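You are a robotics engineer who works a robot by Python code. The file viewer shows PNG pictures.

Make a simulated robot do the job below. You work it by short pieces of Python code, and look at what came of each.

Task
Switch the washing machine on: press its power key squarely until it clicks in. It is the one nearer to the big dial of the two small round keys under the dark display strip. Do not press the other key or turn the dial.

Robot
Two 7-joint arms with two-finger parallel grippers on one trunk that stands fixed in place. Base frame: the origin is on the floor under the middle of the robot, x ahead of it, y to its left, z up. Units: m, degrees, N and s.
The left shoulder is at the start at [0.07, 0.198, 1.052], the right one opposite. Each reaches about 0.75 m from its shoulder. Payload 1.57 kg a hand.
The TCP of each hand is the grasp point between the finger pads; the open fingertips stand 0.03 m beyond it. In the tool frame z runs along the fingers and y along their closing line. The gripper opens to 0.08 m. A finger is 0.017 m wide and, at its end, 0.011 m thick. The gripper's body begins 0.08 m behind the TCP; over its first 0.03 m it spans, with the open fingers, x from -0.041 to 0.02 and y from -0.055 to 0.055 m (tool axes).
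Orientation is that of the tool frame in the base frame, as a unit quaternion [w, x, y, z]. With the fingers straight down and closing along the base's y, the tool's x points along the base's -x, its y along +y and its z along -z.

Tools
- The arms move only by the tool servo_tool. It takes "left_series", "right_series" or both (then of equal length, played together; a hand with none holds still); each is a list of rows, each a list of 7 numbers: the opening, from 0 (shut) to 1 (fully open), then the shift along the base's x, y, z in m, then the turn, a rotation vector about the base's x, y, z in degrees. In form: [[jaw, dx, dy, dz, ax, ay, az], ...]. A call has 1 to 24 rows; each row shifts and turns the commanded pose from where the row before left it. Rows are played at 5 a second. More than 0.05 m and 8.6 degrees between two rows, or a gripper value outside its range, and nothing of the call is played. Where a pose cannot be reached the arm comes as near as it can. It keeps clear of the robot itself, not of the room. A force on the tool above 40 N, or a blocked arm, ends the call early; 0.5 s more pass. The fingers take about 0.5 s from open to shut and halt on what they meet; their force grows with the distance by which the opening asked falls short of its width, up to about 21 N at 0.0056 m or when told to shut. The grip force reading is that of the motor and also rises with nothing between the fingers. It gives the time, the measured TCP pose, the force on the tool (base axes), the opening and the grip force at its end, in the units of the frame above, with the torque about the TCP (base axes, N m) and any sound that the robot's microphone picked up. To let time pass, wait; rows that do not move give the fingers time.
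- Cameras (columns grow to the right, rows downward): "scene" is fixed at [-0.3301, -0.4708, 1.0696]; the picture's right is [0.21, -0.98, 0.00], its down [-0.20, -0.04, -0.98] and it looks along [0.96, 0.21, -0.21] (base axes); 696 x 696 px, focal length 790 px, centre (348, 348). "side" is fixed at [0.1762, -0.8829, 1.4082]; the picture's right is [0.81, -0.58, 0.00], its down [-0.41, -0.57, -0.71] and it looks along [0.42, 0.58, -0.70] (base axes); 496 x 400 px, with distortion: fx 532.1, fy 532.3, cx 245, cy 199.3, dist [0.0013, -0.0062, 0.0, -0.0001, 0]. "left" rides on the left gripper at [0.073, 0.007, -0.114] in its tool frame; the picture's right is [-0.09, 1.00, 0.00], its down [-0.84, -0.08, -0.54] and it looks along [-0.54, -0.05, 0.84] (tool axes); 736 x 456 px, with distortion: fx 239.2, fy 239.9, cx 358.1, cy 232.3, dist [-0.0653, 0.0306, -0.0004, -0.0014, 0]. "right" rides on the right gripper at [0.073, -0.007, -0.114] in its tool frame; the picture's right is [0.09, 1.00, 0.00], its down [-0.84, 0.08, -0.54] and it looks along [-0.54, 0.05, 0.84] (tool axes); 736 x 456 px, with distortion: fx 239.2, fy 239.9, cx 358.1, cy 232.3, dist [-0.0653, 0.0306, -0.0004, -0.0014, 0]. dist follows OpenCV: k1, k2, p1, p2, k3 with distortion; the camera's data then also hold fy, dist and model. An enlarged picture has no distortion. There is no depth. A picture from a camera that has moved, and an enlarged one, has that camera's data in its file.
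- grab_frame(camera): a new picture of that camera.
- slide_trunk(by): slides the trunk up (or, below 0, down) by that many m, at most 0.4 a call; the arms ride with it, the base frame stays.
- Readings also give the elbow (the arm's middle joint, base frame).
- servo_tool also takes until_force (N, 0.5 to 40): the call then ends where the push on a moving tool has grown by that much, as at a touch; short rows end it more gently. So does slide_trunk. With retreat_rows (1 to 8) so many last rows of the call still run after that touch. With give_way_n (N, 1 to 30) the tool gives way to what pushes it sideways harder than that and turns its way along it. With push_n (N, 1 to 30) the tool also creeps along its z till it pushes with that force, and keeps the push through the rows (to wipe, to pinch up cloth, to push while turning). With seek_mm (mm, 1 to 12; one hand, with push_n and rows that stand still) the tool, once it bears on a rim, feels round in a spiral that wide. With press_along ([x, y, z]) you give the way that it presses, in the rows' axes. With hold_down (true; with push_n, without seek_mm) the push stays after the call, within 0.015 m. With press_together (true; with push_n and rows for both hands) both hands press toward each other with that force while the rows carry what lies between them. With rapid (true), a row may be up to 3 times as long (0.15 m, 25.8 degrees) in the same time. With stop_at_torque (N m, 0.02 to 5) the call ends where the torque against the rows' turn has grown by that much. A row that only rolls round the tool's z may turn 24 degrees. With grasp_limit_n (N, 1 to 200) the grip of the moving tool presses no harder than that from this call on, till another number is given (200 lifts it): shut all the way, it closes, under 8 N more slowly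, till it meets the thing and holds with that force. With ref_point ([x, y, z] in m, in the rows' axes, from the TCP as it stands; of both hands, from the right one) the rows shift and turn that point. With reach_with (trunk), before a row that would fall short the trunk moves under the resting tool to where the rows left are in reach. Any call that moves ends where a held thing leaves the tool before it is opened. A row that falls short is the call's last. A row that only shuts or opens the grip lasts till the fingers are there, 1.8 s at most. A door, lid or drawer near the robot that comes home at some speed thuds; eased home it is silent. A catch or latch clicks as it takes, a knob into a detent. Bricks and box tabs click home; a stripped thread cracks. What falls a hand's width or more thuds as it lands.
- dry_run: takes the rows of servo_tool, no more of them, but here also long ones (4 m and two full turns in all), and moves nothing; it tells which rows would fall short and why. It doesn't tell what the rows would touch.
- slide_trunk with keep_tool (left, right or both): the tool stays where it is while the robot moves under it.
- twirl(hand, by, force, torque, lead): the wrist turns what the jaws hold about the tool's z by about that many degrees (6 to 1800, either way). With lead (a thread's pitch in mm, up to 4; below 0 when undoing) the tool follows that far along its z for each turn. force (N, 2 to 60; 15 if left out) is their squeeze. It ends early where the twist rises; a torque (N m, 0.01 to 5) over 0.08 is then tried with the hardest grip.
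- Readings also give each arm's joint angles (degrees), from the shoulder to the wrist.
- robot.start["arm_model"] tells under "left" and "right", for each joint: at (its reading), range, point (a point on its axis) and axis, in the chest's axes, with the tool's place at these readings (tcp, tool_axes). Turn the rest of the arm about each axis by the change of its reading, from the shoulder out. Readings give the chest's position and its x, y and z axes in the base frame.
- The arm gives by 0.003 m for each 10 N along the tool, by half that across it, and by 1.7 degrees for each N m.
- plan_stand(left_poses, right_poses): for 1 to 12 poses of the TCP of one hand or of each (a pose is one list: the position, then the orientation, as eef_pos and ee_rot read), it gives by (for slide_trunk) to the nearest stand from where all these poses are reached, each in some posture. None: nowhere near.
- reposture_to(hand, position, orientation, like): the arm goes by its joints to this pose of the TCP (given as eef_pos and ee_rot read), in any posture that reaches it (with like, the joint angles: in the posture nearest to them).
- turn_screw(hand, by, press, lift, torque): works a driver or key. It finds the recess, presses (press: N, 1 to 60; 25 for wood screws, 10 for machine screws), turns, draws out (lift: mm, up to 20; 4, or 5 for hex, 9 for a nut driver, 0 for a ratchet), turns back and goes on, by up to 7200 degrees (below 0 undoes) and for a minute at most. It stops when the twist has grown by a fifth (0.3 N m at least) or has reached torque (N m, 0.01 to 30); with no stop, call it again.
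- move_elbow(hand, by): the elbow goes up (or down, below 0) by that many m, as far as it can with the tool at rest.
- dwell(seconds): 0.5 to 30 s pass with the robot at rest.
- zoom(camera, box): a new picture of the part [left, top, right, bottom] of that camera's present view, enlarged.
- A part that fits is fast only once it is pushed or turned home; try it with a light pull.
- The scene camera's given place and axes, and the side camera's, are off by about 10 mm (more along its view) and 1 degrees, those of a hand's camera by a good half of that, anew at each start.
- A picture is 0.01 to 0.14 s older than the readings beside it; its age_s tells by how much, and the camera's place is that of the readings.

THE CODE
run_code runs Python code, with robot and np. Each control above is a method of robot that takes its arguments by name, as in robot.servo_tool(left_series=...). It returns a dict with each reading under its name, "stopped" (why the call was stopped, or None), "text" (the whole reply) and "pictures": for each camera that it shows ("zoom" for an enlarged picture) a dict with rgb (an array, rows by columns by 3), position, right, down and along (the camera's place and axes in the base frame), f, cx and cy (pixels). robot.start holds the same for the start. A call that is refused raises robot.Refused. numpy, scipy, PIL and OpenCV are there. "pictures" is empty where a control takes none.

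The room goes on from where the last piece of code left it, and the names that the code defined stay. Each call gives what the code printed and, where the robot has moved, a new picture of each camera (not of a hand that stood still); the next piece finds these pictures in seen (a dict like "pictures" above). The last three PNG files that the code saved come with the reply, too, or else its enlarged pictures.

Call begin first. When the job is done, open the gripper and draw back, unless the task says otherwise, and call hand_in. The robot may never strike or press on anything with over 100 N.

Request:
begin()

```text
The code runs in /workdir/runs/start0.
time: 0.0
left_eef_pos: [0.326, -0.0555, 0.9168]
left_ee_rot: [-0.001, 0.0, 1.0, 0.001]
left_force: [-1.3, -0.5, 0.0]
left_wrist_torque: [0.01, 0.03, 0.02]
left_width: 0.0801
left_grip_force: 0.0
left_joint angles: [77.2, 10.3, -65.7, 119.7, 89.4, -115.1, 106.6]
left_elbow: [0.317, 0.2192, 1.0074]
right_eef_pos: [0.2348, -0.3121, 0.9891]
right_ee_rot: [-0.001, 0.0, 1.0, 0.001]
right_force: [-0.6, -0.6, -0.8]
right_wrist_torque: [-0.01, 0.02, 0.02]
right_width: 0.0798
right_grip_force: 0.0
right_joint angles: [53.5, 130.6, -33.9, 128.5, -55.7, 94.8, -169.1]
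right_elbow: [-0.037, -0.3981, 1.1605]
trunk travel left (down, up): [-0.625, 0.315]
chest position: [0.0003, -0.0022, 1.0526]
chest axes: [[1.0, 0.0, -0.0015], [0.0, 1.0, 0.0013], [0.0015, -0.0013, 1.0]]
at 0 s; pictures: scene, right, left, side
```

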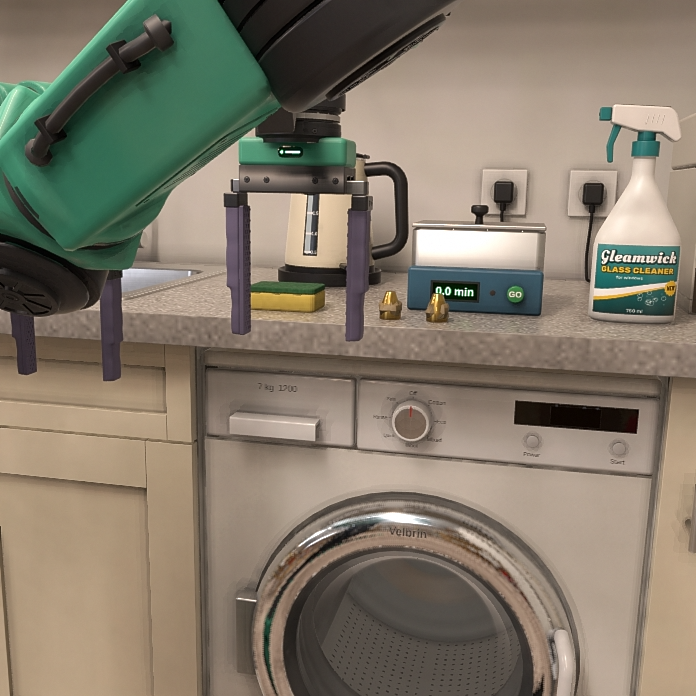

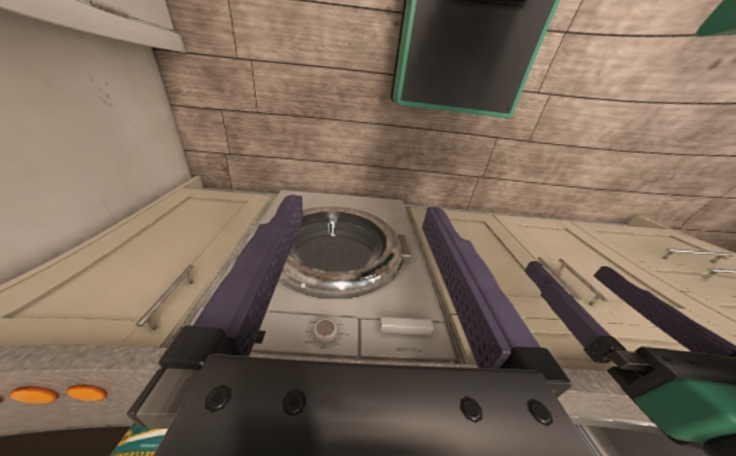

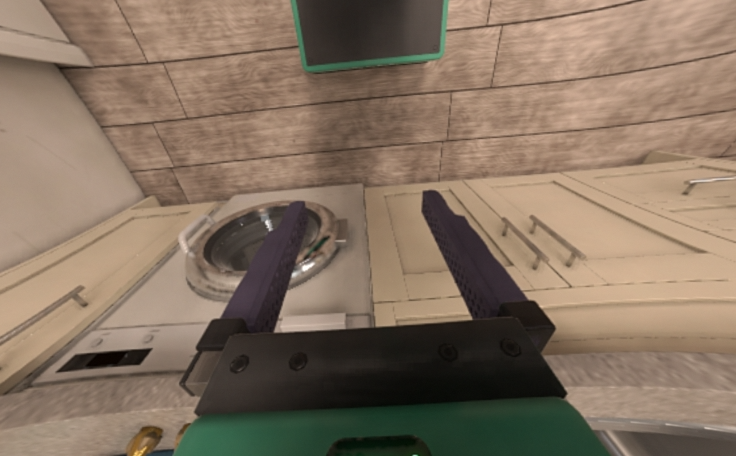

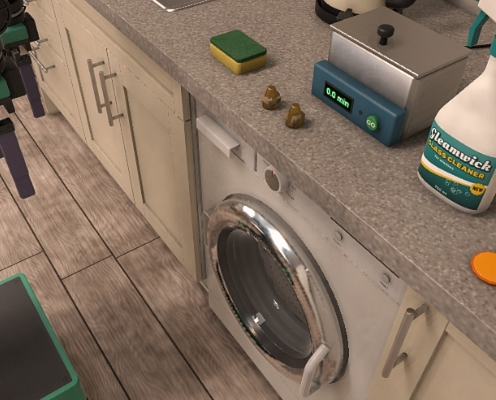

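```python
from PIL import Image
print(robot.start.keys())
for c,p in robot.start['pictures'].items():
    print(c,{k:v for k,v in p.items() if k!='rgb'})
z1=robot.zoom(camera='scene',box=[480,360,670,500])
z2=robot.zoom(camera='side',box=[300,200,420,310])
for z in (z1,z2):
    print({k:v for k,v in z['pictures']['zoom'].items() if k!='rgb'}, z['pictures']['zoom']['rgb'].shape)
print(robot.start['arm_model'])
```

```text
dict_keys(['stopped', 'text', 'time', 'left_eef_pos', 'left_ee_rot', 'left_force', 'left_wrist_torque', 'left_width', 'left_grip_force', 'left_joint angles', 'left_elbow', 'right_eef_pos', 'right_ee_rot', 'right_force', 'right_wrist_torque', 'right_width', 'right_grip_force', 'right_joint angles', 'right_elbow', 'trunk travel left (down, up)', 'chest position', 'chest axes', 'pictures', 'arm_model'])
scene {'position': array([-0.3301, -0.4708,  1.0696]), 'right': array([ 0.2116, -0.9774,  0.    ]), 'down': array([-0.2012, -0.0436, -0.9786]), 'along': array([ 0.9564,  0.2071, -0.2058]), 'f': 790.2, 'cx': 348.0, 'cy': 348.0, 'age_s': 0.039}
right {'position': array([ 0.1631, -0.3192,  1.1037]), 'right': array([-0.0931,  0.9957,  0.0012]), 'down': array([0.8373, 0.0776, 0.5412]), 'along': array([ 0.5387,  0.0514, -0.8409]), 'f': 239.2, 'cx': 358.1, 'cy': 232.3, 'fy': 239.9, 'dist': array([-0.0653,  0.0306, -0.0004, -0.0014,  0.    ]), 'model': 'radial', 'age_s': 0.025}
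left {'position': array([ 0.2545, -0.0473,  1.0313]), 'right': array([0.0921, 0.9958, 0.0017]), 'down': array([ 0.8378, -0.0784,  0.5403]), 'along': array([ 0.5381, -0.0483, -0.8415]), 'f': 239.2, 'cx': 358.1, 'cy': 232.3, 'fy': 239.9, 'dist': array([-0.0653,  0.0306, -0.0004, -0.0014,  0.    ]), 'model': 'radial', 'age_s': 0.032}
side {'position': array([ 0.1762, -0.8829,  1.4082]), 'right': array([ 0.8119, -0.5839,  0.    ]), 'down': array([-0.4091, -0.5689, -0.7135]), 'along': array([ 0.4166,  0.5792, -0.7007]), 'f': 532.1, 'cx': 245.0, 'cy': 199.3, 'fy': 532.3, 'dist': array([ 0.0013, -0.0062,  0.    , -0.0001,  0.    ]), 'model': 'radial', 'age_s': 0.047}
{'position': array([-0.3301, -0.4708,  1.0696]), 'right': array([ 0.2116, -0.9774,  0.    ]), 'down': array([-0.2012, -0.0436, -0.9786]), 'along': array([ 0.9564,  0.2071, -0.2058]), 'f': 2894.7, 'cx': -483.5, 'cy': 47.6, 'age_s': 0.039} (696, 696, 3)
{'position': array([ 0.1762, -0.8829,  1.4082]), 'right': array([ 0.8119, -0.5839,  0.    ]), 'down': array([-0.4091, -0.5689, -0.7135]), 'along': array([ 0.4166,  0.5792, -0.7007]), 'f': 1907.7, 'cx': -164.4, 'cy': -2.7, 'age_s': 0.047} (394, 496, 3)
{'left': {'at': [77.16, 10.31, -65.75, 119.74, 89.4, -115.15, 106.58], 'range': [[-66.0, 170.0], [-23.0, 147.0], [-147.0, 147.0], [2.0, 144.0], [-164.0, 164.0], [-115.0, 115.0], [-172.0, 172.0]], 'point': [[0.0684, 0.1349, 0.0002], [0.0684, 0.1997, 0.0002], [0.1404, 0.2131, -0.0161], [0.3151, 0.2194, -0.044], [0.3181, 0.1322, -0.0054], [0.3229, -0.0523, 0.0772], [0.323, -0.0523, 0.0222]], 'axis': [[0.0, -1.0, 0.0013], [0.2207, 0.0012, 0.9753], [-0.9596, -0.1787, 0.2174], [-0.1295, -0.4053, -0.905], [0.2591, 0.8671, -0.4254], [-0.9584, 0.2853, -0.0022], [-0.002, 0.0011, 1.0]], 'slides': [False, False, False, False, False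, False, False], 'tcp': [0.3233, -0.0525, -0.1328], 'tool_axes': [[-1.0, 0.0, -0.002], [0.0, 1.0, -0.0011], [0.002, -0.0011, -1.0]]}, 'right': {'at': [53.54, 130.55, -33.9, 128.52, -55.74, 94.84, -169.08], 'range': [[-66.0, 170.0], [-23.0, 147.0], [-147.0, 147.0], [2.0, 144.0], [-164.0, 164.0], [-115.0, 115.0], [-172.0, 172.0]], 'point': [[0.0684, -0.1322, 0.0006], [0.0684, -0.197, 0.0007], [0.0292, -0.2539, 0.0296], [-0.0392, -0.3968, 0.1088], [0.0531, -0.4023, 0.1323], [0.2318, -0.3091, 0.1488], [0.232, -0.3092, 0.0938]], 'axis': [[0.0, -1.0, 0.0013], [-0.5931, -0.001, -0.8052], [-0.5234, -0.7593, 0.3865], [-0.1771, 0.5407, 0.8224], [0.9781, 0.1897, 0.0859], [-0.1902, 0.9817, -0.0019], [0.0018, -0.0016, -1.0]], 'slides': [False, False, False, False, False, False, False], 'tcp': [0.2322, -0.3095, -0.0612], 'tool_axes': [[-1.0, -0.0007, -0.0018], [-0.0007, 1.0, -0.0016], [0.0018, -0.0016, -1.0]]}}
at 0 s; pictures: 002_zoom.png, 003_zoom.png
```

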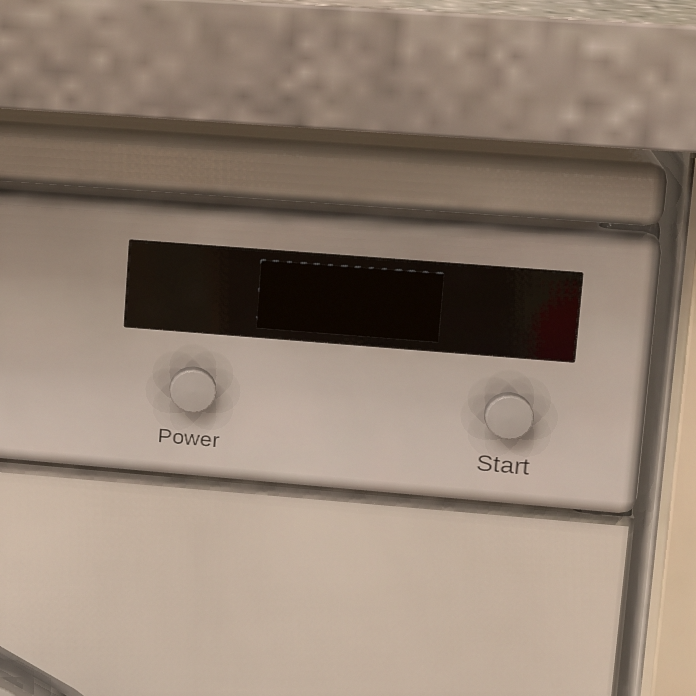

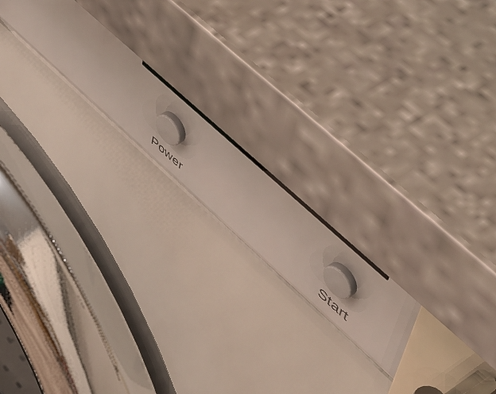

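```python
import cv2
from scipy.spatial.transform import Rotation as Rot
def ray(p,u,v):
    if 'dist' in p:
        K=np.array([[p['f'],0,p['cx']],[0,p.get('fy',p['f']),p['cy']],[0,0,1]])
        x,y=cv2.undistortPoints(np.array([[[u,v]]],float),K,np.array(p['dist']))[0,0]
    else:
        x,y=(u-p['cx'])/p['f'],(v-p['cy'])/p['f']
    d=p['along']+x*p['right']+y*p['down']
    return np.array(p['position']),d/np.linalg.norm(d)
def tri(rs):
    A=np.zeros((3,3));b=np.zeros(3)
    for o,d in rs:
        M=np.eye(3)-np.outer(d,d);A+=M;b+=M@o
    X=np.linalg.solve(A,b)
    return X,[np.linalg.norm(np.cross(X-o,d)) for o,d in rs]
def proj(p,X):
    d=np.array(X)-p['position']; c=np.array([d@p['right'],d@p['down'],d@p['along']])
    K=np.array([[p['f'],0,p['cx']],[0,p.get('fy',p['f']),p['cy']],[0,0,1]])
    return cv2.projectPoints(c[None],np.zeros(3),np.zeros(3),K,np.array(p.get('dist',np.zeros(5))))[0][0,0]
np.set_printoptions(precision=4,suppress=True)
S=robot.start['pictures']
a=z1['pictures']['zoom'];b=z2['pictures']['zoom']
print('power',tri([ray(a,192.5,390),ray(b,169,129)]),tri([ray(a,192.5,390),ray(b,169,129),ray(S['left'],149,339)]))
print('start',tri([ray(a,509,416),ray(b,338,281)]),tri([ray(a,509,416),ray(b,338,281),ray(S['left'],97,342)]))
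print('dial',tri([ray(S['scene'],410,423),ray(S['side'],272,181)]),tri([ray(S['scene'],410,423),ray(S['side'],272,181),ray(S['right'],324,329)]))
```

```text
power (array([ 0.6419, -0.4977,  0.7506]), [np.float64(0.0011080983865914956), np.float64(0.0011080983865914603)]) (array([ 0.6402, -0.499 ,  0.7542]), [np.float64(0.0031148954057245923), np.float64(0.001967723764989731), np.float64(0.00375430293222771)])
start (array([ 0.6437, -0.602 ,  0.7478]), [np.float64(0.0018856873452144306), np.float64(0.001885687345214493)]) (array([ 0.6393, -0.6036,  0.7535]), [np.float64(0.0048153511865830344), np.float64(0.0025162113526780443), np.float64(0.004305018549741232)])
dial (array([ 0.6214, -0.3455,  0.771 ]), [np.float64(0.0008815749942526306), np.float64(0.0008815749942527379)]) (array([ 0.6217, -0.3481,  0.776 ]), [np.float64(0.005210298080437188), np.float64(0.003611949755682665), np.float64(0.007949901339353117)])
at 0 s; pictures: none, as the robot has not moved
```

```python
def quat(R):
    q=Rot.from_matrix(R).as_quat(); return [q[3],q[0],q[1],q[2]]
def mat(q): return Rot.from_quat([q[1],q[2],q[3],q[0]]).as_matrix()
Rdn=np.array([[0,0,-1],[0,1,0],[1,0,0]],float).T   # camera below
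Rup=np.array([[0,0,1],[0,-1,0],[1,0,0]],float).T   # camera above
for n,R in (('dn',Rdn),('up',Rup)):
    print(n,np.linalg.det(R),robot.plan_stand(right_poses=[[x,-0.498,0.752]+quat(R) for x in (0.48,0.55,0.62)])['text'])
print(robot.dry_run(right_series=[[0,0.1,-0.15,0,0,-45,0],[0,0.12,-0.036,0,0,-45,0],[0,0.16,0,0,0,0,0]])['text'])
```

```text
dn 1.0 by: -0.3
up 1.0 by: -0.3
right hand would fall short: row 1, 2, 3 (row 1: joint 6, 7 at its end (1 is at the shoulder); short by 0.107 m and 26.0 degrees; another posture of the arm reaches the last pose; with reach_with the robot looks for a place from which the rows are in reach)
at 0 s; pictures: scene, side
```

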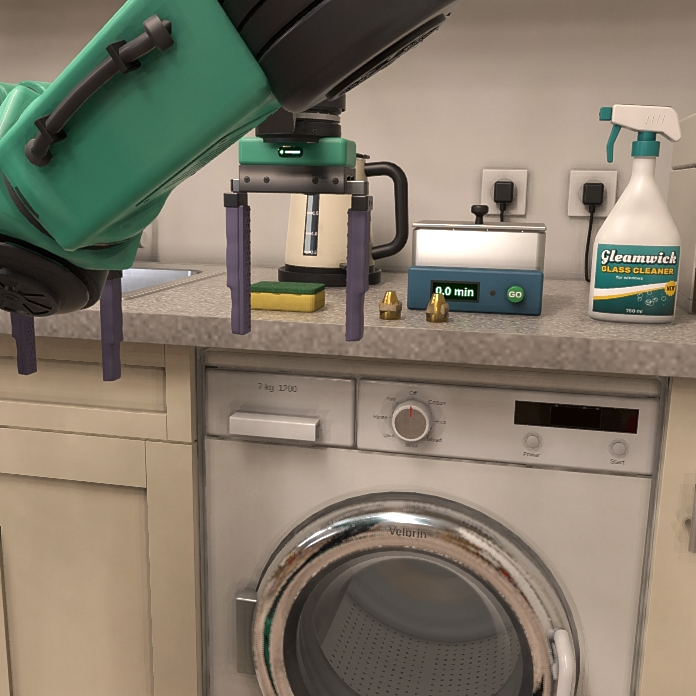

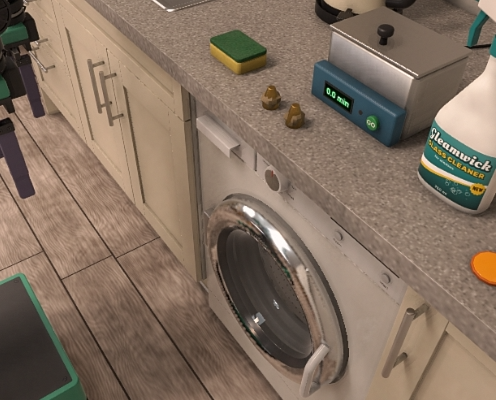

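```python
from scipy.optimize import least_squares
M=robot.start['arm_model']['right']
rng=np.array(M['range'])
def fk(q,chest):
    R=np.eye(3);t=np.zeros(3);pts=[]
    for i in range(7):
        ax=np.array(M['axis'][i]);ax=ax/np.linalg.norm(ax);p=np.array(M['point'][i])
        pts.append(R@p+t+chest)
        Ri=Rot.from_rotvec(ax*np.radians(q[i]-M['at'][i])).as_matrix()
        t=R@(p-Ri@p)+t;R=R@Ri
    return R@np.array(M['tcp'])+t+chest,R@np.array(M['tool_axes']).T,pts
def ik(P,R,chest,q0):
    mid=rng.mean(1);hw=(rng[:,1]-rng[:,0])/2
    def f(q):
        p,r,_=fk(q,chest)
        return np.r_[(p-P)*100,Rot.from_matrix(r@R.T).as_rotvec()*30,0.1*((q-mid)/hw)**2]
    s=least_squares(f,np.clip(q0,rng[:,0]+1,rng[:,1]-1),bounds=(rng[:,0],rng[:,1]))
    return s.x,np.linalg.norm(s.fun[:6])
g=np.random.default_rng(0)
for dz in (-0.2,-0.3):
  chest=np.array([0,-0.002,1.0526+dz])
  for n,R in (('dn',Rdn),('up',Rup)):
    seenq=[]
    for k in range(12):
        q,e=ik(np.array([0.45,-0.498,0.752]),R,chest,g.uniform(rng[:,0],rng[:,1]))
        if e<0.05 and not any(np.abs(q-s).max()<10 for s in seenq):
            seenq.append(q)
            q2,e2=ik(np.array([0.62,-0.498,0.752]),R,chest,q)
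            print(dz,n,q.round(),fk(q,chest)[2][3].round(2),'->',q2.round(),round(e2,3))
```

```text
-0.2 dn [ 115.   14.  113.  103.  -29. -104. -123.] [ 0.29 -0.29  0.94] -> [ 17.  43.  12.  86.  68. -25. -27.] 0.0
-0.2 dn [-23.  33.  46.  98. -67.  34. 111.] [ 0.01 -0.35  0.66] -> [ 15.  63. -15.  80.  29.   3.  35.] 0.0
-0.2 dn [  33.  117.  -71.   97. -103.  -41. -151.] [ 0.03 -0.43  0.93] -> [  81.   79.  -89.   66. -145.  -16. -124.] 0.001
-0.2 dn [-10.  21.  51. 121.  74. -49. -35.] [ 0.05 -0.31  0.63] -> [ 17.  43.  12.  86.  68. -25. -27.] 0.0
-0.2 dn [ 43. 118. -78. 122. 101.  37.  -6.] [ 0.01 -0.43  0.93] -> [ 47.  80. -55.  86. 113.   9. -29.] 0.001
-0.2 up [-16.  28.  49.  97. -77.  41. -66.] [ 0.03 -0.34  0.65] -> [ 20.  46.   4.  63. -56.  22. -83.] 0.0
-0.2 up [ 133.   25.  135.  118.  135.   94. -158.] [ 0.24 -0.32  0.99] -> [ 103.    9.  136.   78.  164.   75. -133.] 0.001
-0.2 up [ -1.  15.  53. 121.  70. -58. 142.] [ 0.08 -0.29  0.62] -> [ 34.  17.  36.  84.  52. -51. 131.] 0.0
-0.2 up [132.  26. 121. 100. -48. -93.  43.] [ 0.24 -0.33  0.99] -> [ 34.  17.  36.  84.  52. -51. 131.] 0.0
-0.3 dn [ 103.  123. -108.  118.   20.    5.   60.] [-0.04 -0.42  0.72] -> [ 29.  77. -26.  87.  38.  -4.  40.] 0.0
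-0.3 dn [149.  13. 125. 123. 130.  87.  33.] [ 0.21 -0.28  0.95] -> [123.   9. 136.  85. 149.  69.  48.] 0.0
-0.3 dn [-14.  41.  56. 101. -86.  46. 137.] [ 0.04 -0.38  0.58] -> [ 29.  77. -26.  87.  38.  -4.  40.] 0.0
-0.3 dn [ -3.  32.  52. 125.  67. -57. -17.] [ 0.07 -0.35  0.55] -> [-24. 111.   9.  90. 122.  15. -12.] 0.001
-0.3 dn [ 128.    6.  102.  106.  -39. -100. -113.] [ 0.27 -0.25  0.9 ] -> [ 29.  77. -26.  87.  38.  -4.  40.] 0.0
-0.3 dn [ 65. 126. -74. 125. 103.  12.  -4.] [-0.04 -0.42  0.81] -> [-24. 111.   9.  90. 122.  15. -12.] 0.001
-0.3 up [ 150.  135. -122.  125.   75.  -35.  172.] [ 0.   -0.39  0.61] -> [ 146.   78. -147.   84.  156.    0.  124.] 0.005
-0.3 up [  34.  130.  -58.  102. -112.  -31.   48.] [ 0.   -0.41  0.88] -> [ -29.  120.    2.   66. -110.  -24.   54.] 0.001
-0.3 up [-12.  40.  56. 101. -88.  47. -43.] [ 0.05 -0.38  0.58] -> [ 29.  68. -15.  69. -49.  16. -64.] 0.0
-0.3 up [ 139.    8.  123.  122.  137.   94. -141.] [ 0.24 -0.26  0.93] -> [ 113.    4.  126.   83.  158.   73. -122.] 0.001
-0.3 up [ 113.  124. -114.  110.  -18.   11.  -85.] [-0.03 -0.42  0.7 ] -> [ 29.  68. -15.  69. -49.  16. -64.] 0.0
-0.3 up [ 80. 124. -77. 122. 139.  -2. 138.] [-0.04 -0.42  0.78] -> [ 146.   78. -147.   84.  156.    0.  124.] 0.005
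-0.3 up [ 15.  22.  52. 124.  59. -73. 155.] [ 0.14 -0.31  0.54] -> [ 51.  14.  38.  86.  36. -65. 137.] 0.0
at 0 s; pictures: none, as the robot has not moved
```

```python
r=robot.slide_trunk(by=-0.25);print(r['text'])
r=robot.servo_tool(right_series=[[0,0,0,0,0,0,0]]*3);print(r['text'])
chest=np.array(r['chest position']);q0=np.array(r['right_joint angles'])
for n,R,qi in (('up',Rup,[-12,40,56,101,-88,47,-43]),('up',Rup,[34,130,-58,102,-112,-31,48]),('dn',Rdn,[33,117,-71,97,-103,-41,-151]),('dn',Rdn,[43,118,-78,122,101,37,-6])):
    q,e=ik(np.array([0.42,-0.498,0.752]),R,chest,np.array(qi,float))
    print(n,q.round(),round(e,3))
    print(np.array([fk(q0+(q-q0)*s,chest)[0] for s in np.linspace(0,1,7)]).round(2).tolist())
```

```text
time: 3.6
left_eef_pos: [0.3248, -0.0546, 0.6673]
left_ee_rot: [-0.001, 0.0, 1.0, 0.002]
left_force: [0.7, 0.4, -0.5]
left_wrist_torque: [0.0, -0.04, 0.0]
left_width: 0.0801
left_grip_force: 0.1
left_joint angles: [77.1, 10.2, -65.7, 119.7, 89.4, -115.2, 106.6]
left_elbow: [0.3171, 0.2199, 0.7573]
right_eef_pos: [0.2349, -0.3111, 0.7387]
right_ee_rot: [-0.001, 0.0, 1.0, 0.001]
right_force: [0.3, 0.8, 0.8]
right_wrist_torque: [-0.04, -0.01, -0.02]
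right_width: 0.0798
right_grip_force: 0.1
right_joint angles: [53.5, 130.5, -33.9, 128.5, -55.8, 94.9, -169.1]
right_elbow: [-0.0356, -0.3996, 0.9085]
trunk travel left (down, up): [-0.375, 0.565]
chest position: [0.0003, -0.0007, 0.8026]
chest axes: [[1.0, 0.0, -0.0015], [0.0, 1.0, 0.0012], [0.0015, -0.0012, 1.0]]
time: 5.5
left_eef_pos: [0.3249, -0.0546, 0.667]
left_ee_rot: [-0.001, 0.0, 1.0, 0.001]
left_force: [0.0, -0.4, -0.3]
left_mean force: [0.02, 0.13, 0.07]
left_wrist_torque: [-0.01, -0.02, 0.01]
left_width: 0.0801
left_grip_force: 0.1
left_joint angles: [77.1, 10.3, -65.8, 119.7, 89.4, -115.2, 106.6]
left_elbow: [0.318, 0.2168, 0.7559]
right_eef_pos: [0.2342, -0.3115, 0.7394]
right_ee_rot: [-0.002, 0.0, 1.0, -0.002]
right_force: [0.3, -0.3, 0.3]
right_mean force: [-0.09, -0.23, 0.01]
right_wrist_torque: [-0.01, -0.01, -0.02]
right_width: 0.0001
right_grip_force: 17.0
right_joint angles: [53.4, 130.4, -33.5, 128.6, -55.8, 95.1, -168.7]
right_elbow: [-0.0357, -0.3972, 0.9126]
right joints allow a turn about the tool's z of: [350.0, -10.0]
trunk travel left (down, up): [-0.375, 0.565]
chest position: [0.0003, -0.0007, 0.8026]
chest axes: [[1.0, 0.0, -0.0014], [0.0, 1.0, 0.0012], [0.0014, -0.0012, 1.0]]
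up [-17.  29.  58. 104. -83.  48. -54.] 0.0
[[0.23, -0.31, 0.74], [0.31, -0.26, 0.75], [0.37, -0.21, 0.77], [0.41, -0.19, 0.81], [0.45, -0.24, 0.85], [0.47, -0.35, 0.83], [0.42, -0.5, 0.75]]
up [  33.  130.  -70.  104. -105.  -41.   37.] 0.0
[[0.23, -0.31, 0.74], [0.31, -0.35, 0.72], [0.38, -0.4, 0.72], [0.42, -0.45, 0.73], [0.44, -0.49, 0.74], [0.44, -0.5, 0.75], [0.42, -0.5, 0.75]]
dn [  45.  128.  -73.  105. -115.  -34. -139.] 0.0
[[0.23, -0.31, 0.74], [0.31, -0.35, 0.73], [0.37, -0.41, 0.73], [0.42, -0.46, 0.73], [0.44, -0.49, 0.75], [0.44, -0.51, 0.75], [0.42, -0.5, 0.75]]
dn [ 59. 129. -84. 128.  92.  26.   1.] 0.001
[[0.23, -0.31, 0.74], [0.25, -0.23, 0.77], [0.29, -0.2, 0.83], [0.34, -0.23, 0.89], [0.4, -0.31, 0.91], [0.43, -0.42, 0.86], [0.42, -0.5, 0.75]]
at 6 s; pictures: scene, right, left, side
```

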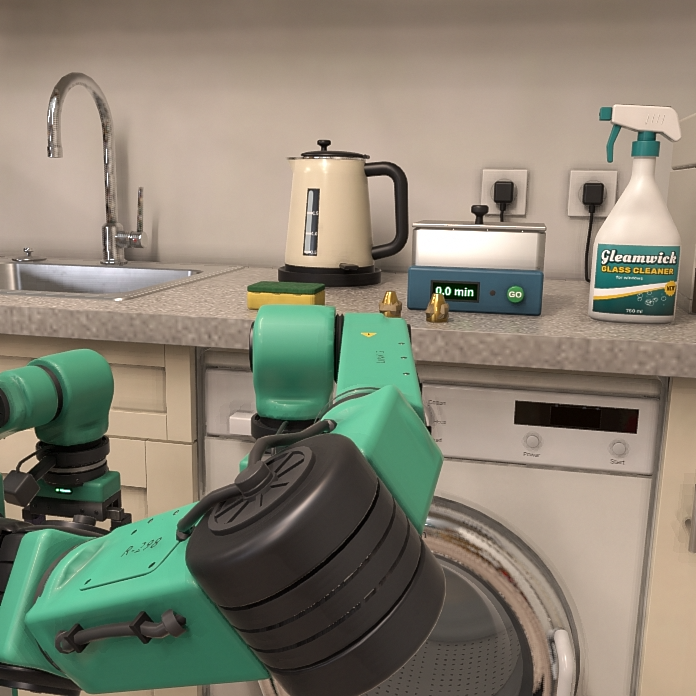

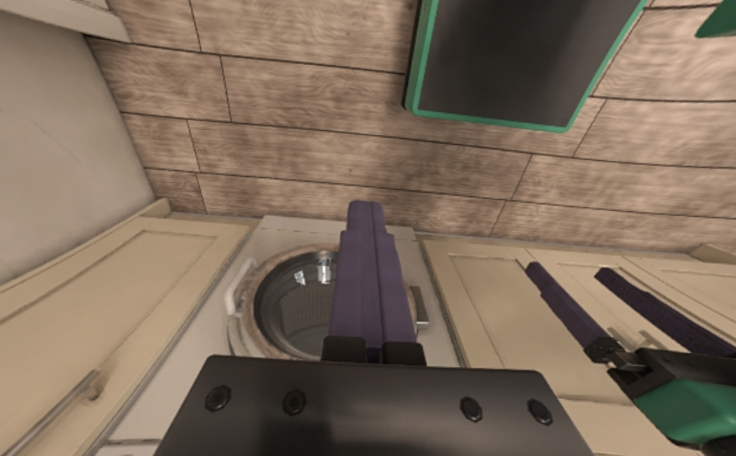

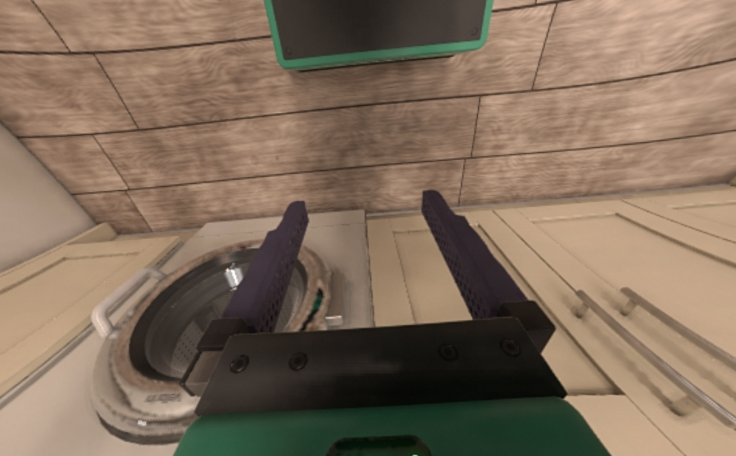

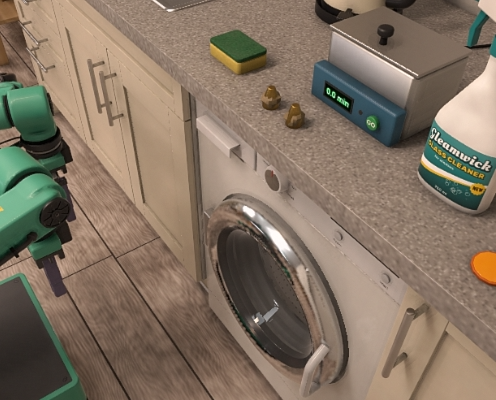

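```python
r=robot.reposture_to(hand='right',position=[0.42,-0.498,0.752],orientation=quat(Rup),like=[33,130,-70,104,-105,-41,37]);print(r['text'])
print(robot.dry_run(right_series=[[0,0.1,0,0,0,0,0],[0,0.1,0,0,0,0,0]])['text'])
```

```text
time: 9.3
left_eef_pos: [0.325, -0.0546, 0.6668]
left_ee_rot: [-0.001, 0.0, 1.0, 0.001]
left_force: [0.5, 0.4, 0.1]
left_wrist_torque: [0.0, 0.0, 0.01]
left_width: 0.0801
left_grip_force: 0.1
left_joint angles: [77.2, 10.3, -65.6, 119.7, 89.6, -115.3, 106.6]
left_elbow: [0.318, 0.2168, 0.7559]
right_eef_pos: [0.4196, -0.4993, 0.7511]
right_ee_rot: [-0.002, 0.707, 0.0, 0.707]
right_force: [-0.5, 0.1, -0.1]
right_wrist_torque: [0.03, 0.01, 0.02]
right_width: 0.0001
right_grip_force: 16.5
right_joint angles: [33.5, 130.6, -69.6, 104.5, -105.5, -41.5, 37.4]
right_elbow: [-0.001, -0.4075, 0.9265]
trunk travel left (down, up): [-0.375, 0.565]
chest position: [0.0011, -0.001, 0.8002]
chest axes: [[1.0, 0.0, -0.0016], [0.0, 1.0, 0.0016], [0.0016, -0.0016, 1.0]]
every row is in reach
at 9 s; pictures: scene, right, side
```

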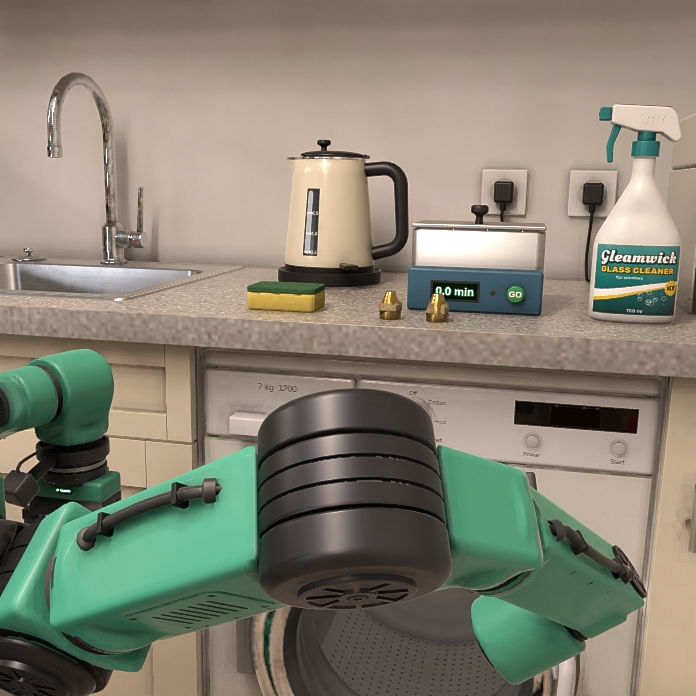

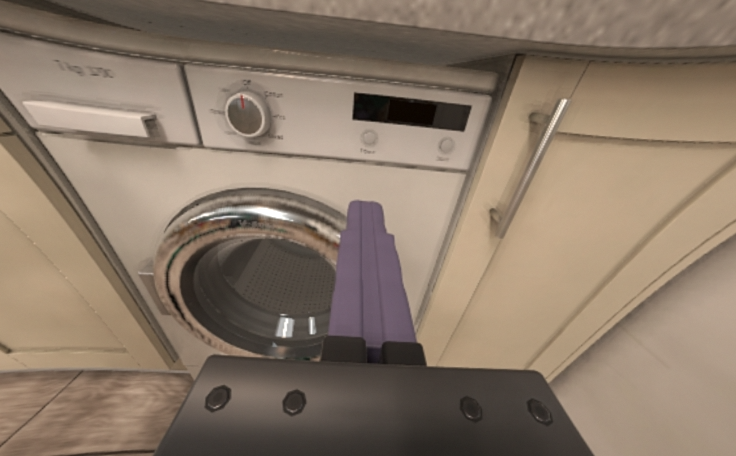

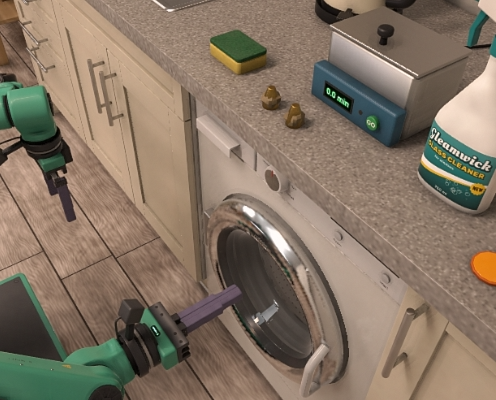

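```python
cur=r
def goto(P,R=Rup,step=0.025,**kw):
    global cur
    d=np.array(P)-np.array(cur['right_eef_pos'])
    rv=Rot.from_matrix(R@mat(cur['right_ee_rot']).T).as_rotvec(degrees=True)
    n=int(max(1,np.ceil(np.linalg.norm(d)/step),np.ceil(np.linalg.norm(rv)/5)))
    cur=robot.servo_tool(right_series=[[0]+list(d/n)+list(rv/n)]*n+[[0]*7]*2,**kw)
    print(cur['stopped'],cur['right_eef_pos'],cur['right_ee_rot'],cur['right_force'])
    return cur
views=[]
def look(box=None):
    p=robot.grab_frame(camera='right')['pictures']['right']
    if box is None:
        u,v=proj(p,[0.641,-0.498,0.752]); box=[int(u-60),int(v-37),int(u+60),int(v+37)]
    z=robot.zoom(camera='right',box=box)['pictures']['zoom']
    views.append(dict(p=p,z=z,pos=np.array(cur['right_eef_pos']),q=cur['right_ee_rot']))
    Image.fromarray(z['rgb']).save(f'v{len(views)-1}.png')
look()
goto([0.53,-0.55,0.752]);look()
goto([0.53,-0.45,0.752]);look()
```

```text
None [0.5306, -0.5486, 0.7522] [-0.001, 0.706, 0.001, 0.708] [-0.2, -0.6, -0.7]
None [0.5314, -0.4513, 0.7516] [0.0, 0.708, -0.001, 0.706] [0.3, -0.7, 0.2]
at 12 s; pictures: scene, right, side, v0.png, v1.png, v2.png
```

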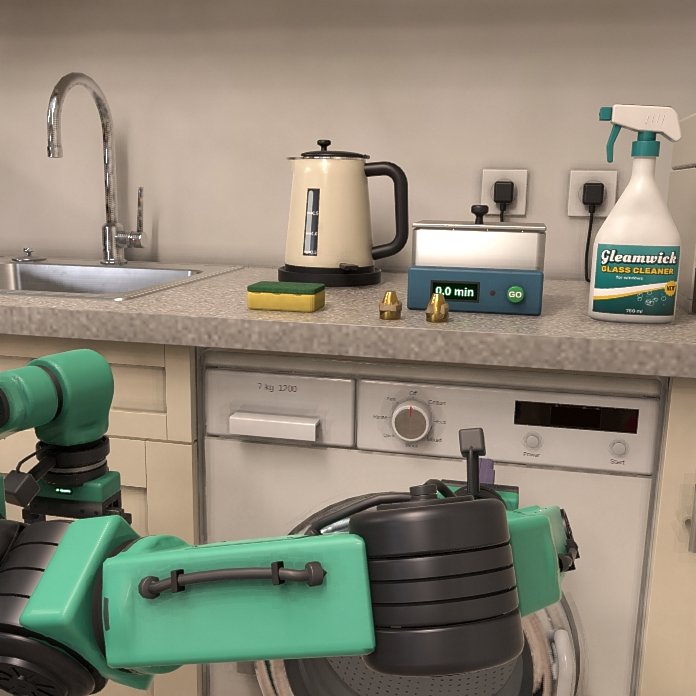

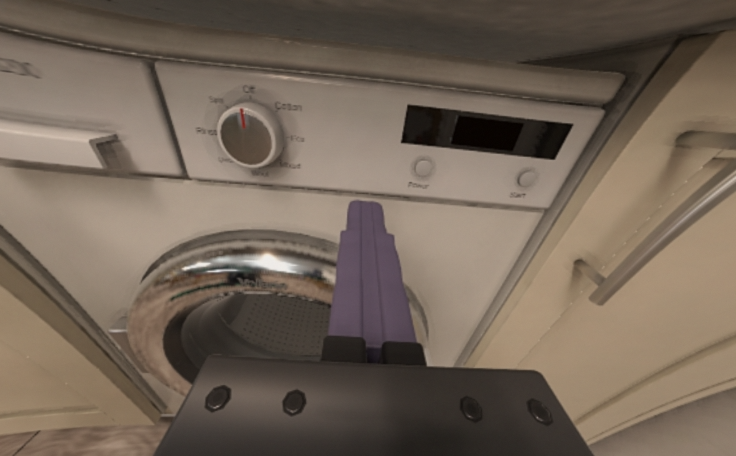

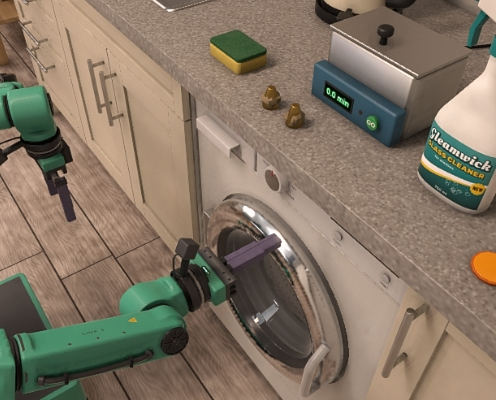

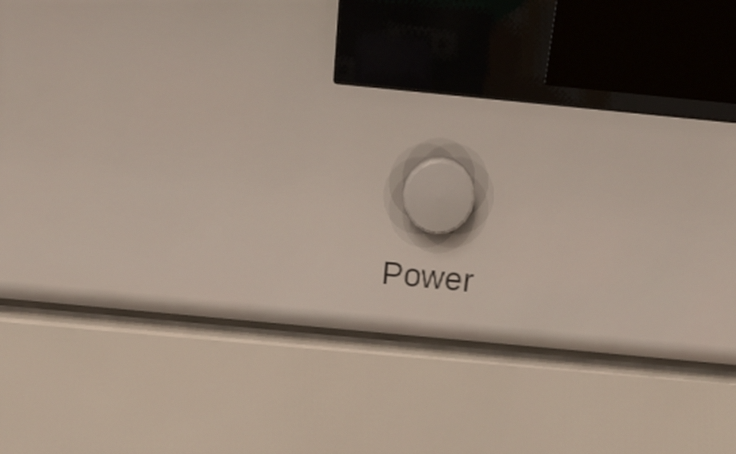

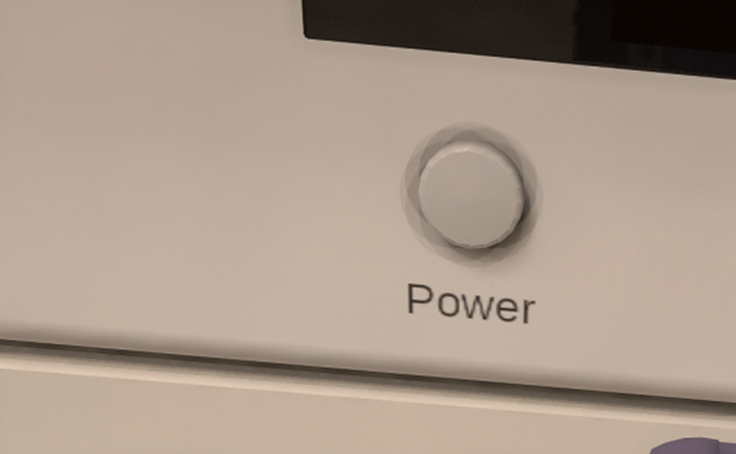

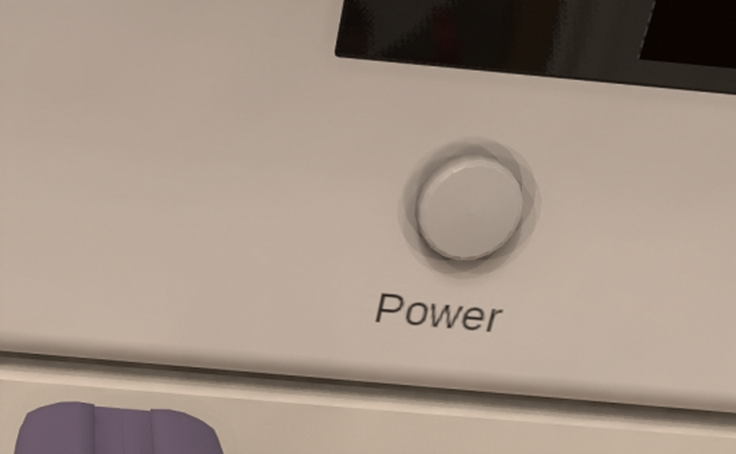

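```python
px=[(438.5,196),(471,196),(470.5,209.5)]
K,e=tri([ray(v['z'],*p) for v,p in zip(views,px)]);print('key',K,np.array(e))
c=[(334,83),(305,37),(335,55)]
C,e=tri([ray(v['z'],*p) for v,p in zip(views,c)]);print('corner',C,np.array(e))
v=views[2];R=mat(v['q'])
for t in ([0.0085,0,0.03],[0.0085,0.011,0.03],[0.0085,-0.011,0.03],[0,0,0.03]):
    print(t,proj(v['z'],v['pos']+R@np.array(t)),proj(v['p'],v['pos']+R@np.array(t)))
zt=robot.zoom(camera='right',box=[305,185,425,259])['pictures']['zoom']
for t in ([0.0085,0,0.03],[0.0085,0.011,0.03],[0.0085,-0.011,0.03],[0,0,0.03]):
    print(t,proj(zt,v['pos']+R@np.array(t)))
zs=robot.zoom(camera='side',box=[240,200,360,297])['pictures']['zoom']
print(proj(zs,v['pos']+R@np.array([0,0,0.03])),proj(zs,K))
```

```text
key [ 0.6386 -0.5129  0.7598] [0.0013 0.0004 0.0015]
corner [ 0.6423 -0.4881  0.78  ] [0.0013 0.0002 0.0014]
[0.0085, 0, 0.03] [ 86.0493 369.8077] [360.0846 194.9169]
[0.0085, 0.011, 0.03] [186.1   378.379] [376.7598 196.367 ]
[0.0085, -0.011, 0.03] [-14.7012 361.1765] [343.283 193.479]
[0, 0, 0.03] [ 78.7417 439.5743] [358.8709 206.5665]
[0.0085, 0, 0.03] [337.0562  63.0377]
[0.0085, 0.011, 0.03] [438.8394  71.7574]
[0.0085, -0.011, 0.03] [234.5612  54.2571]
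[0, 0, 0.03] [329.6221 134.0124]
[175.3769 159.6287] [424.833  155.1179]
at 12 s; pictures: 023_zoom.png, 024_zoom.png
```

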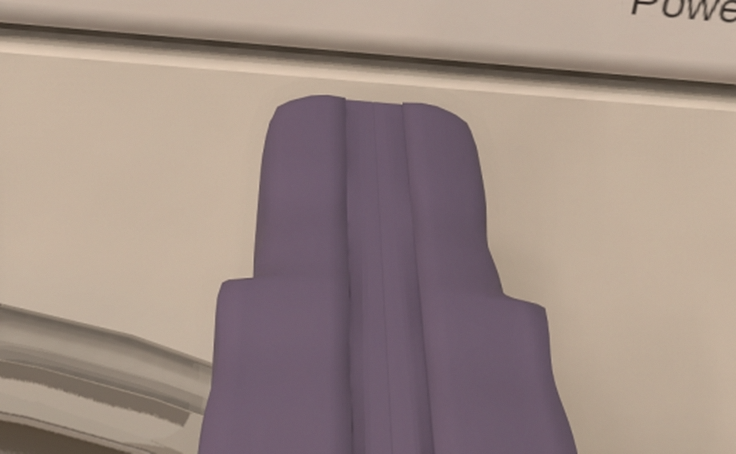

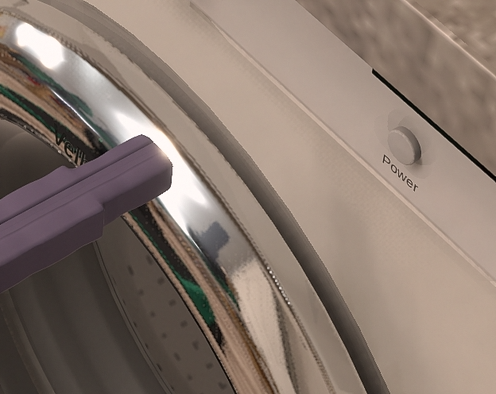

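```python
P0=[0.555,-0.508,0.757]
def roll(a): return Rot.from_rotvec([a,0,0],degrees=True).as_matrix()@Rup
goto(P0)
print(robot.dry_run(right_series=[[0,0,0,0,70,0,0],[0,0,0,0,-70,0,0],[0,0,0,0,-70,0,0]])['text'])
def look2():
    p=robot.grab_frame(camera='right')['pictures']['right']
    z=robot.zoom(camera='right',box=[305,140,425,214])['pictures']['zoom']
    views.append(dict(p=p,z=z,pos=np.array(cur['right_eef_pos']),q=cur['right_ee_rot']))
    Image.fromarray(z['rgb']).save(f'v{len(views)-1}.png')
look2()
goto(P0,roll(70));look2()
goto(P0,Rup)
goto(P0,roll(-70));look2()
goto(P0,Rup)
```

```text
None [0.5545, -0.5063, 0.7577] [0.0, 0.707, 0.0, 0.707] [-0.3, -0.2, 0.2]
every row is in reach
None [0.5539, -0.5078, 0.7581] [-0.403, 0.579, -0.408, 0.58] [0.4, 0.0, -0.2]
None [0.5551, -0.5083, 0.7574] [0.001, 0.711, 0.001, 0.703] [-0.5, 0.1, -0.4]
None [0.5557, -0.5094, 0.7571] [0.404, 0.578, 0.409, 0.579] [0.5, 0.8, -0.5]
None [0.5555, -0.507, 0.7566] [-0.001, 0.708, -0.001, 0.706] [-0.5, 0.0, -0.7]
at 28 s; pictures: scene, right, side, v3.png, v4.png, v5.png
```

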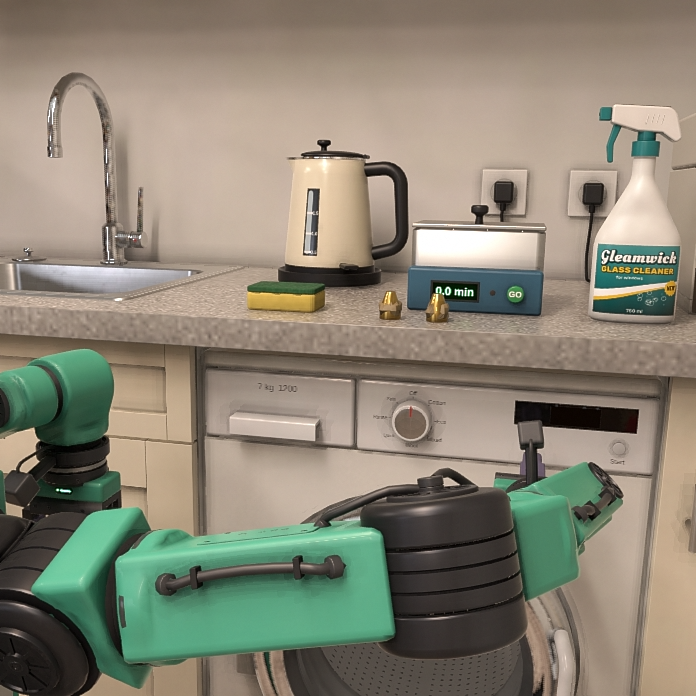

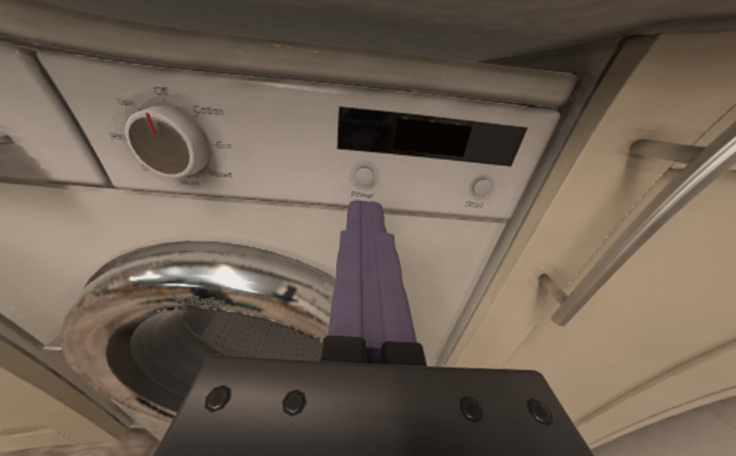

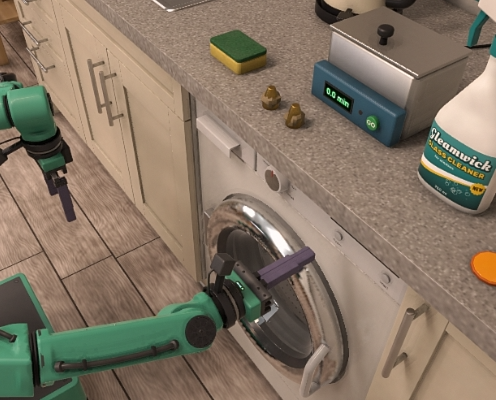

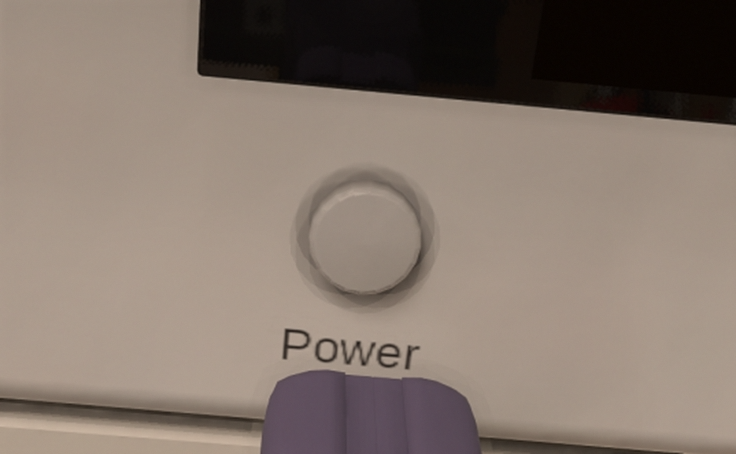

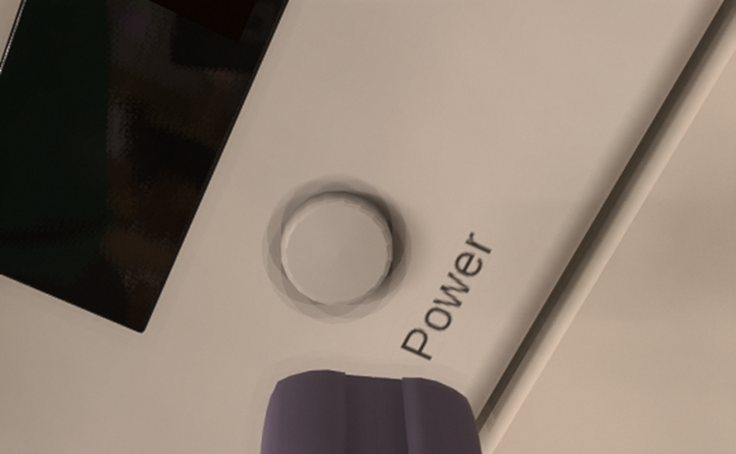

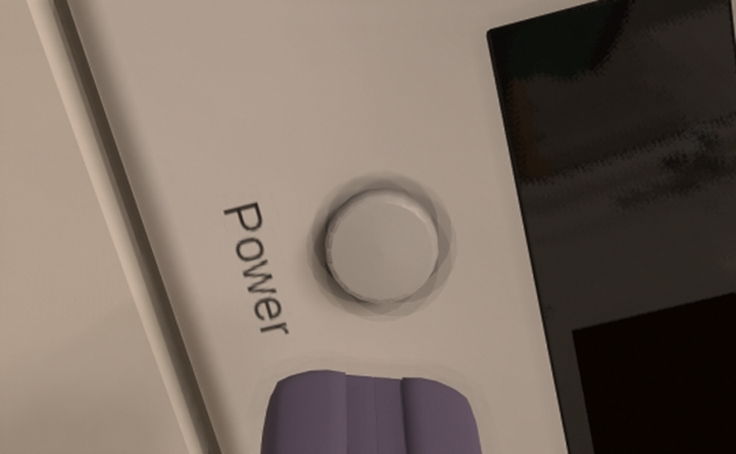

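```python
px=[(438.5,197),(471,198),(470.5,211),(365,243),(336,253),(382,251)]
c=[(334,83),(305,37),(335,55),(198,74),(143,333),(487,31)]
def corr(p,v,x):
    R=mat(v['q']);dR=R@Rot.from_rotvec(x[3:6]).as_matrix()@R.T
    q=dict(p);q['position']=p['position']+R@x[:3]
    for k in ('right','down','along'): q[k]=dR@p[k]
    return q
def res(x,tip):
    o=[]
    for v,a_,b_ in zip(views,px,c):
        q=corr(v['z'],v,x)
        o+=list((proj(q,x[6:9])-a_)/4)+list((proj(q,x[9:12])-b_)/4)
    if tip:
        v=views[3];q=corr(v['z'],v,x)
        o+=list((proj(q,v['pos']+mat(v['q'])@np.array([0.0075,0,0.03]))-[374,376])/np.array([3,15]))
    return np.r_[o,x[:3]/0.005,x[3:6]/0.012]
for tip in (0,1):
    s=least_squares(res,np.r_[np.zeros(6),K,C],args=(tip,),x_scale=0.001)
    print(s.x, np.abs(s.fun).max(), np.sqrt(np.diag(np.linalg.inv(s.jac.T@s.jac)))[6:9])
X=s.x
# panel direction from the two keys
for v in views[:4]:
    print(proj(corr(v['p'],v,X),X[6:9]))
st=[(0,446,146),(2,527,178),(3,482,187)]
print('start',tri([ray(corr(views[i]['p'],views[i],X),u,w) for i,u,w in st]))
```

```text
[ 0.0045 -0.0046 -0.      0.0028 -0.014  -0.0111  0.6386 -0.5085  0.7604
  0.6423 -0.4832  0.7806] 1.1691378606585285 [0.0052 0.0003 0.0004]
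[ 0.0041 -0.0068  0.0007 -0.0051 -0.0129 -0.014   0.6391 -0.5083  0.7604
  0.643  -0.483   0.7805] 1.852453975273022 [0.0031 0.0003 0.0004]
[369.501  138.9993]
[320.0876 160.5221]
[423.6361 168.4777]
[364.9723 179.4127]
start (array([ 0.6391, -0.614 ,  0.7636]), [np.float64(0.0008132265508231328), np.float64(0.0006940870619096688), np.float64(0.001313494400518993)])
at 28 s; pictures: none, as the robot has not moved
```

```python
goto([0.596,-0.5084,0.7604],step=0.01)
print(cur['text'])
za=robot.zoom(camera='right',box=[305,160,425,234])['pictures']['zoom']
zs=robot.zoom(camera='side',box=[285,200,385,280])['pictures']['zoom']
```

```text
None [0.5962, -0.5075, 0.7606] [0.0, 0.708, -0.001, 0.706] [-1.3, 0.2, 0.3]
time: 29.6
left_eef_pos: [0.3249, -0.0546, 0.6669]
left_ee_rot: [-0.001, 0.0, 1.0, 0.001]
left_force: [-0.8, 0.5, 0.0]
left_mean force: [0.22, 0.04, -0.02]
left_wrist_torque: [-0.03, 0.02, 0.02]
left_width: 0.0801
left_grip_force: 0.1
left_joint angles: [77.0, 10.4, -65.9, 120.0, 89.2, -115.1, 106.6]
left_elbow: [0.3136, 0.2186, 0.7576]
right_eef_pos: [0.5962, -0.5075, 0.7606]
right_ee_rot: [0.0, 0.708, -0.001, 0.706]
right_force: [-1.3, 0.2, 0.3]
right_mean force: [0.11, -0.13, -0.33]
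right_wrist_torque: [0.02, -0.03, -0.03]
right_width: 0.0001
right_grip_force: 16.8
right_joint angles: [-21.5, 101.1, 11.2, 74.3, -139.1, -15.1, 61.1]
right_elbow: [0.1143, -0.4396, 0.8421]
right joints allow a turn about the tool's z of: [130.0, -250.0]
trunk travel left (down, up): [-0.375, 0.565]
chest position: [0.0019, -0.0028, 0.8024]
chest axes: [[1.0, 0.0, -0.0022], [0.0, 1.0, 0.0018], [0.0022, -0.0018, 1.0]]
at 30 s; pictures: scene, right, side, 039_zoom.png, 040_zoom.png
```

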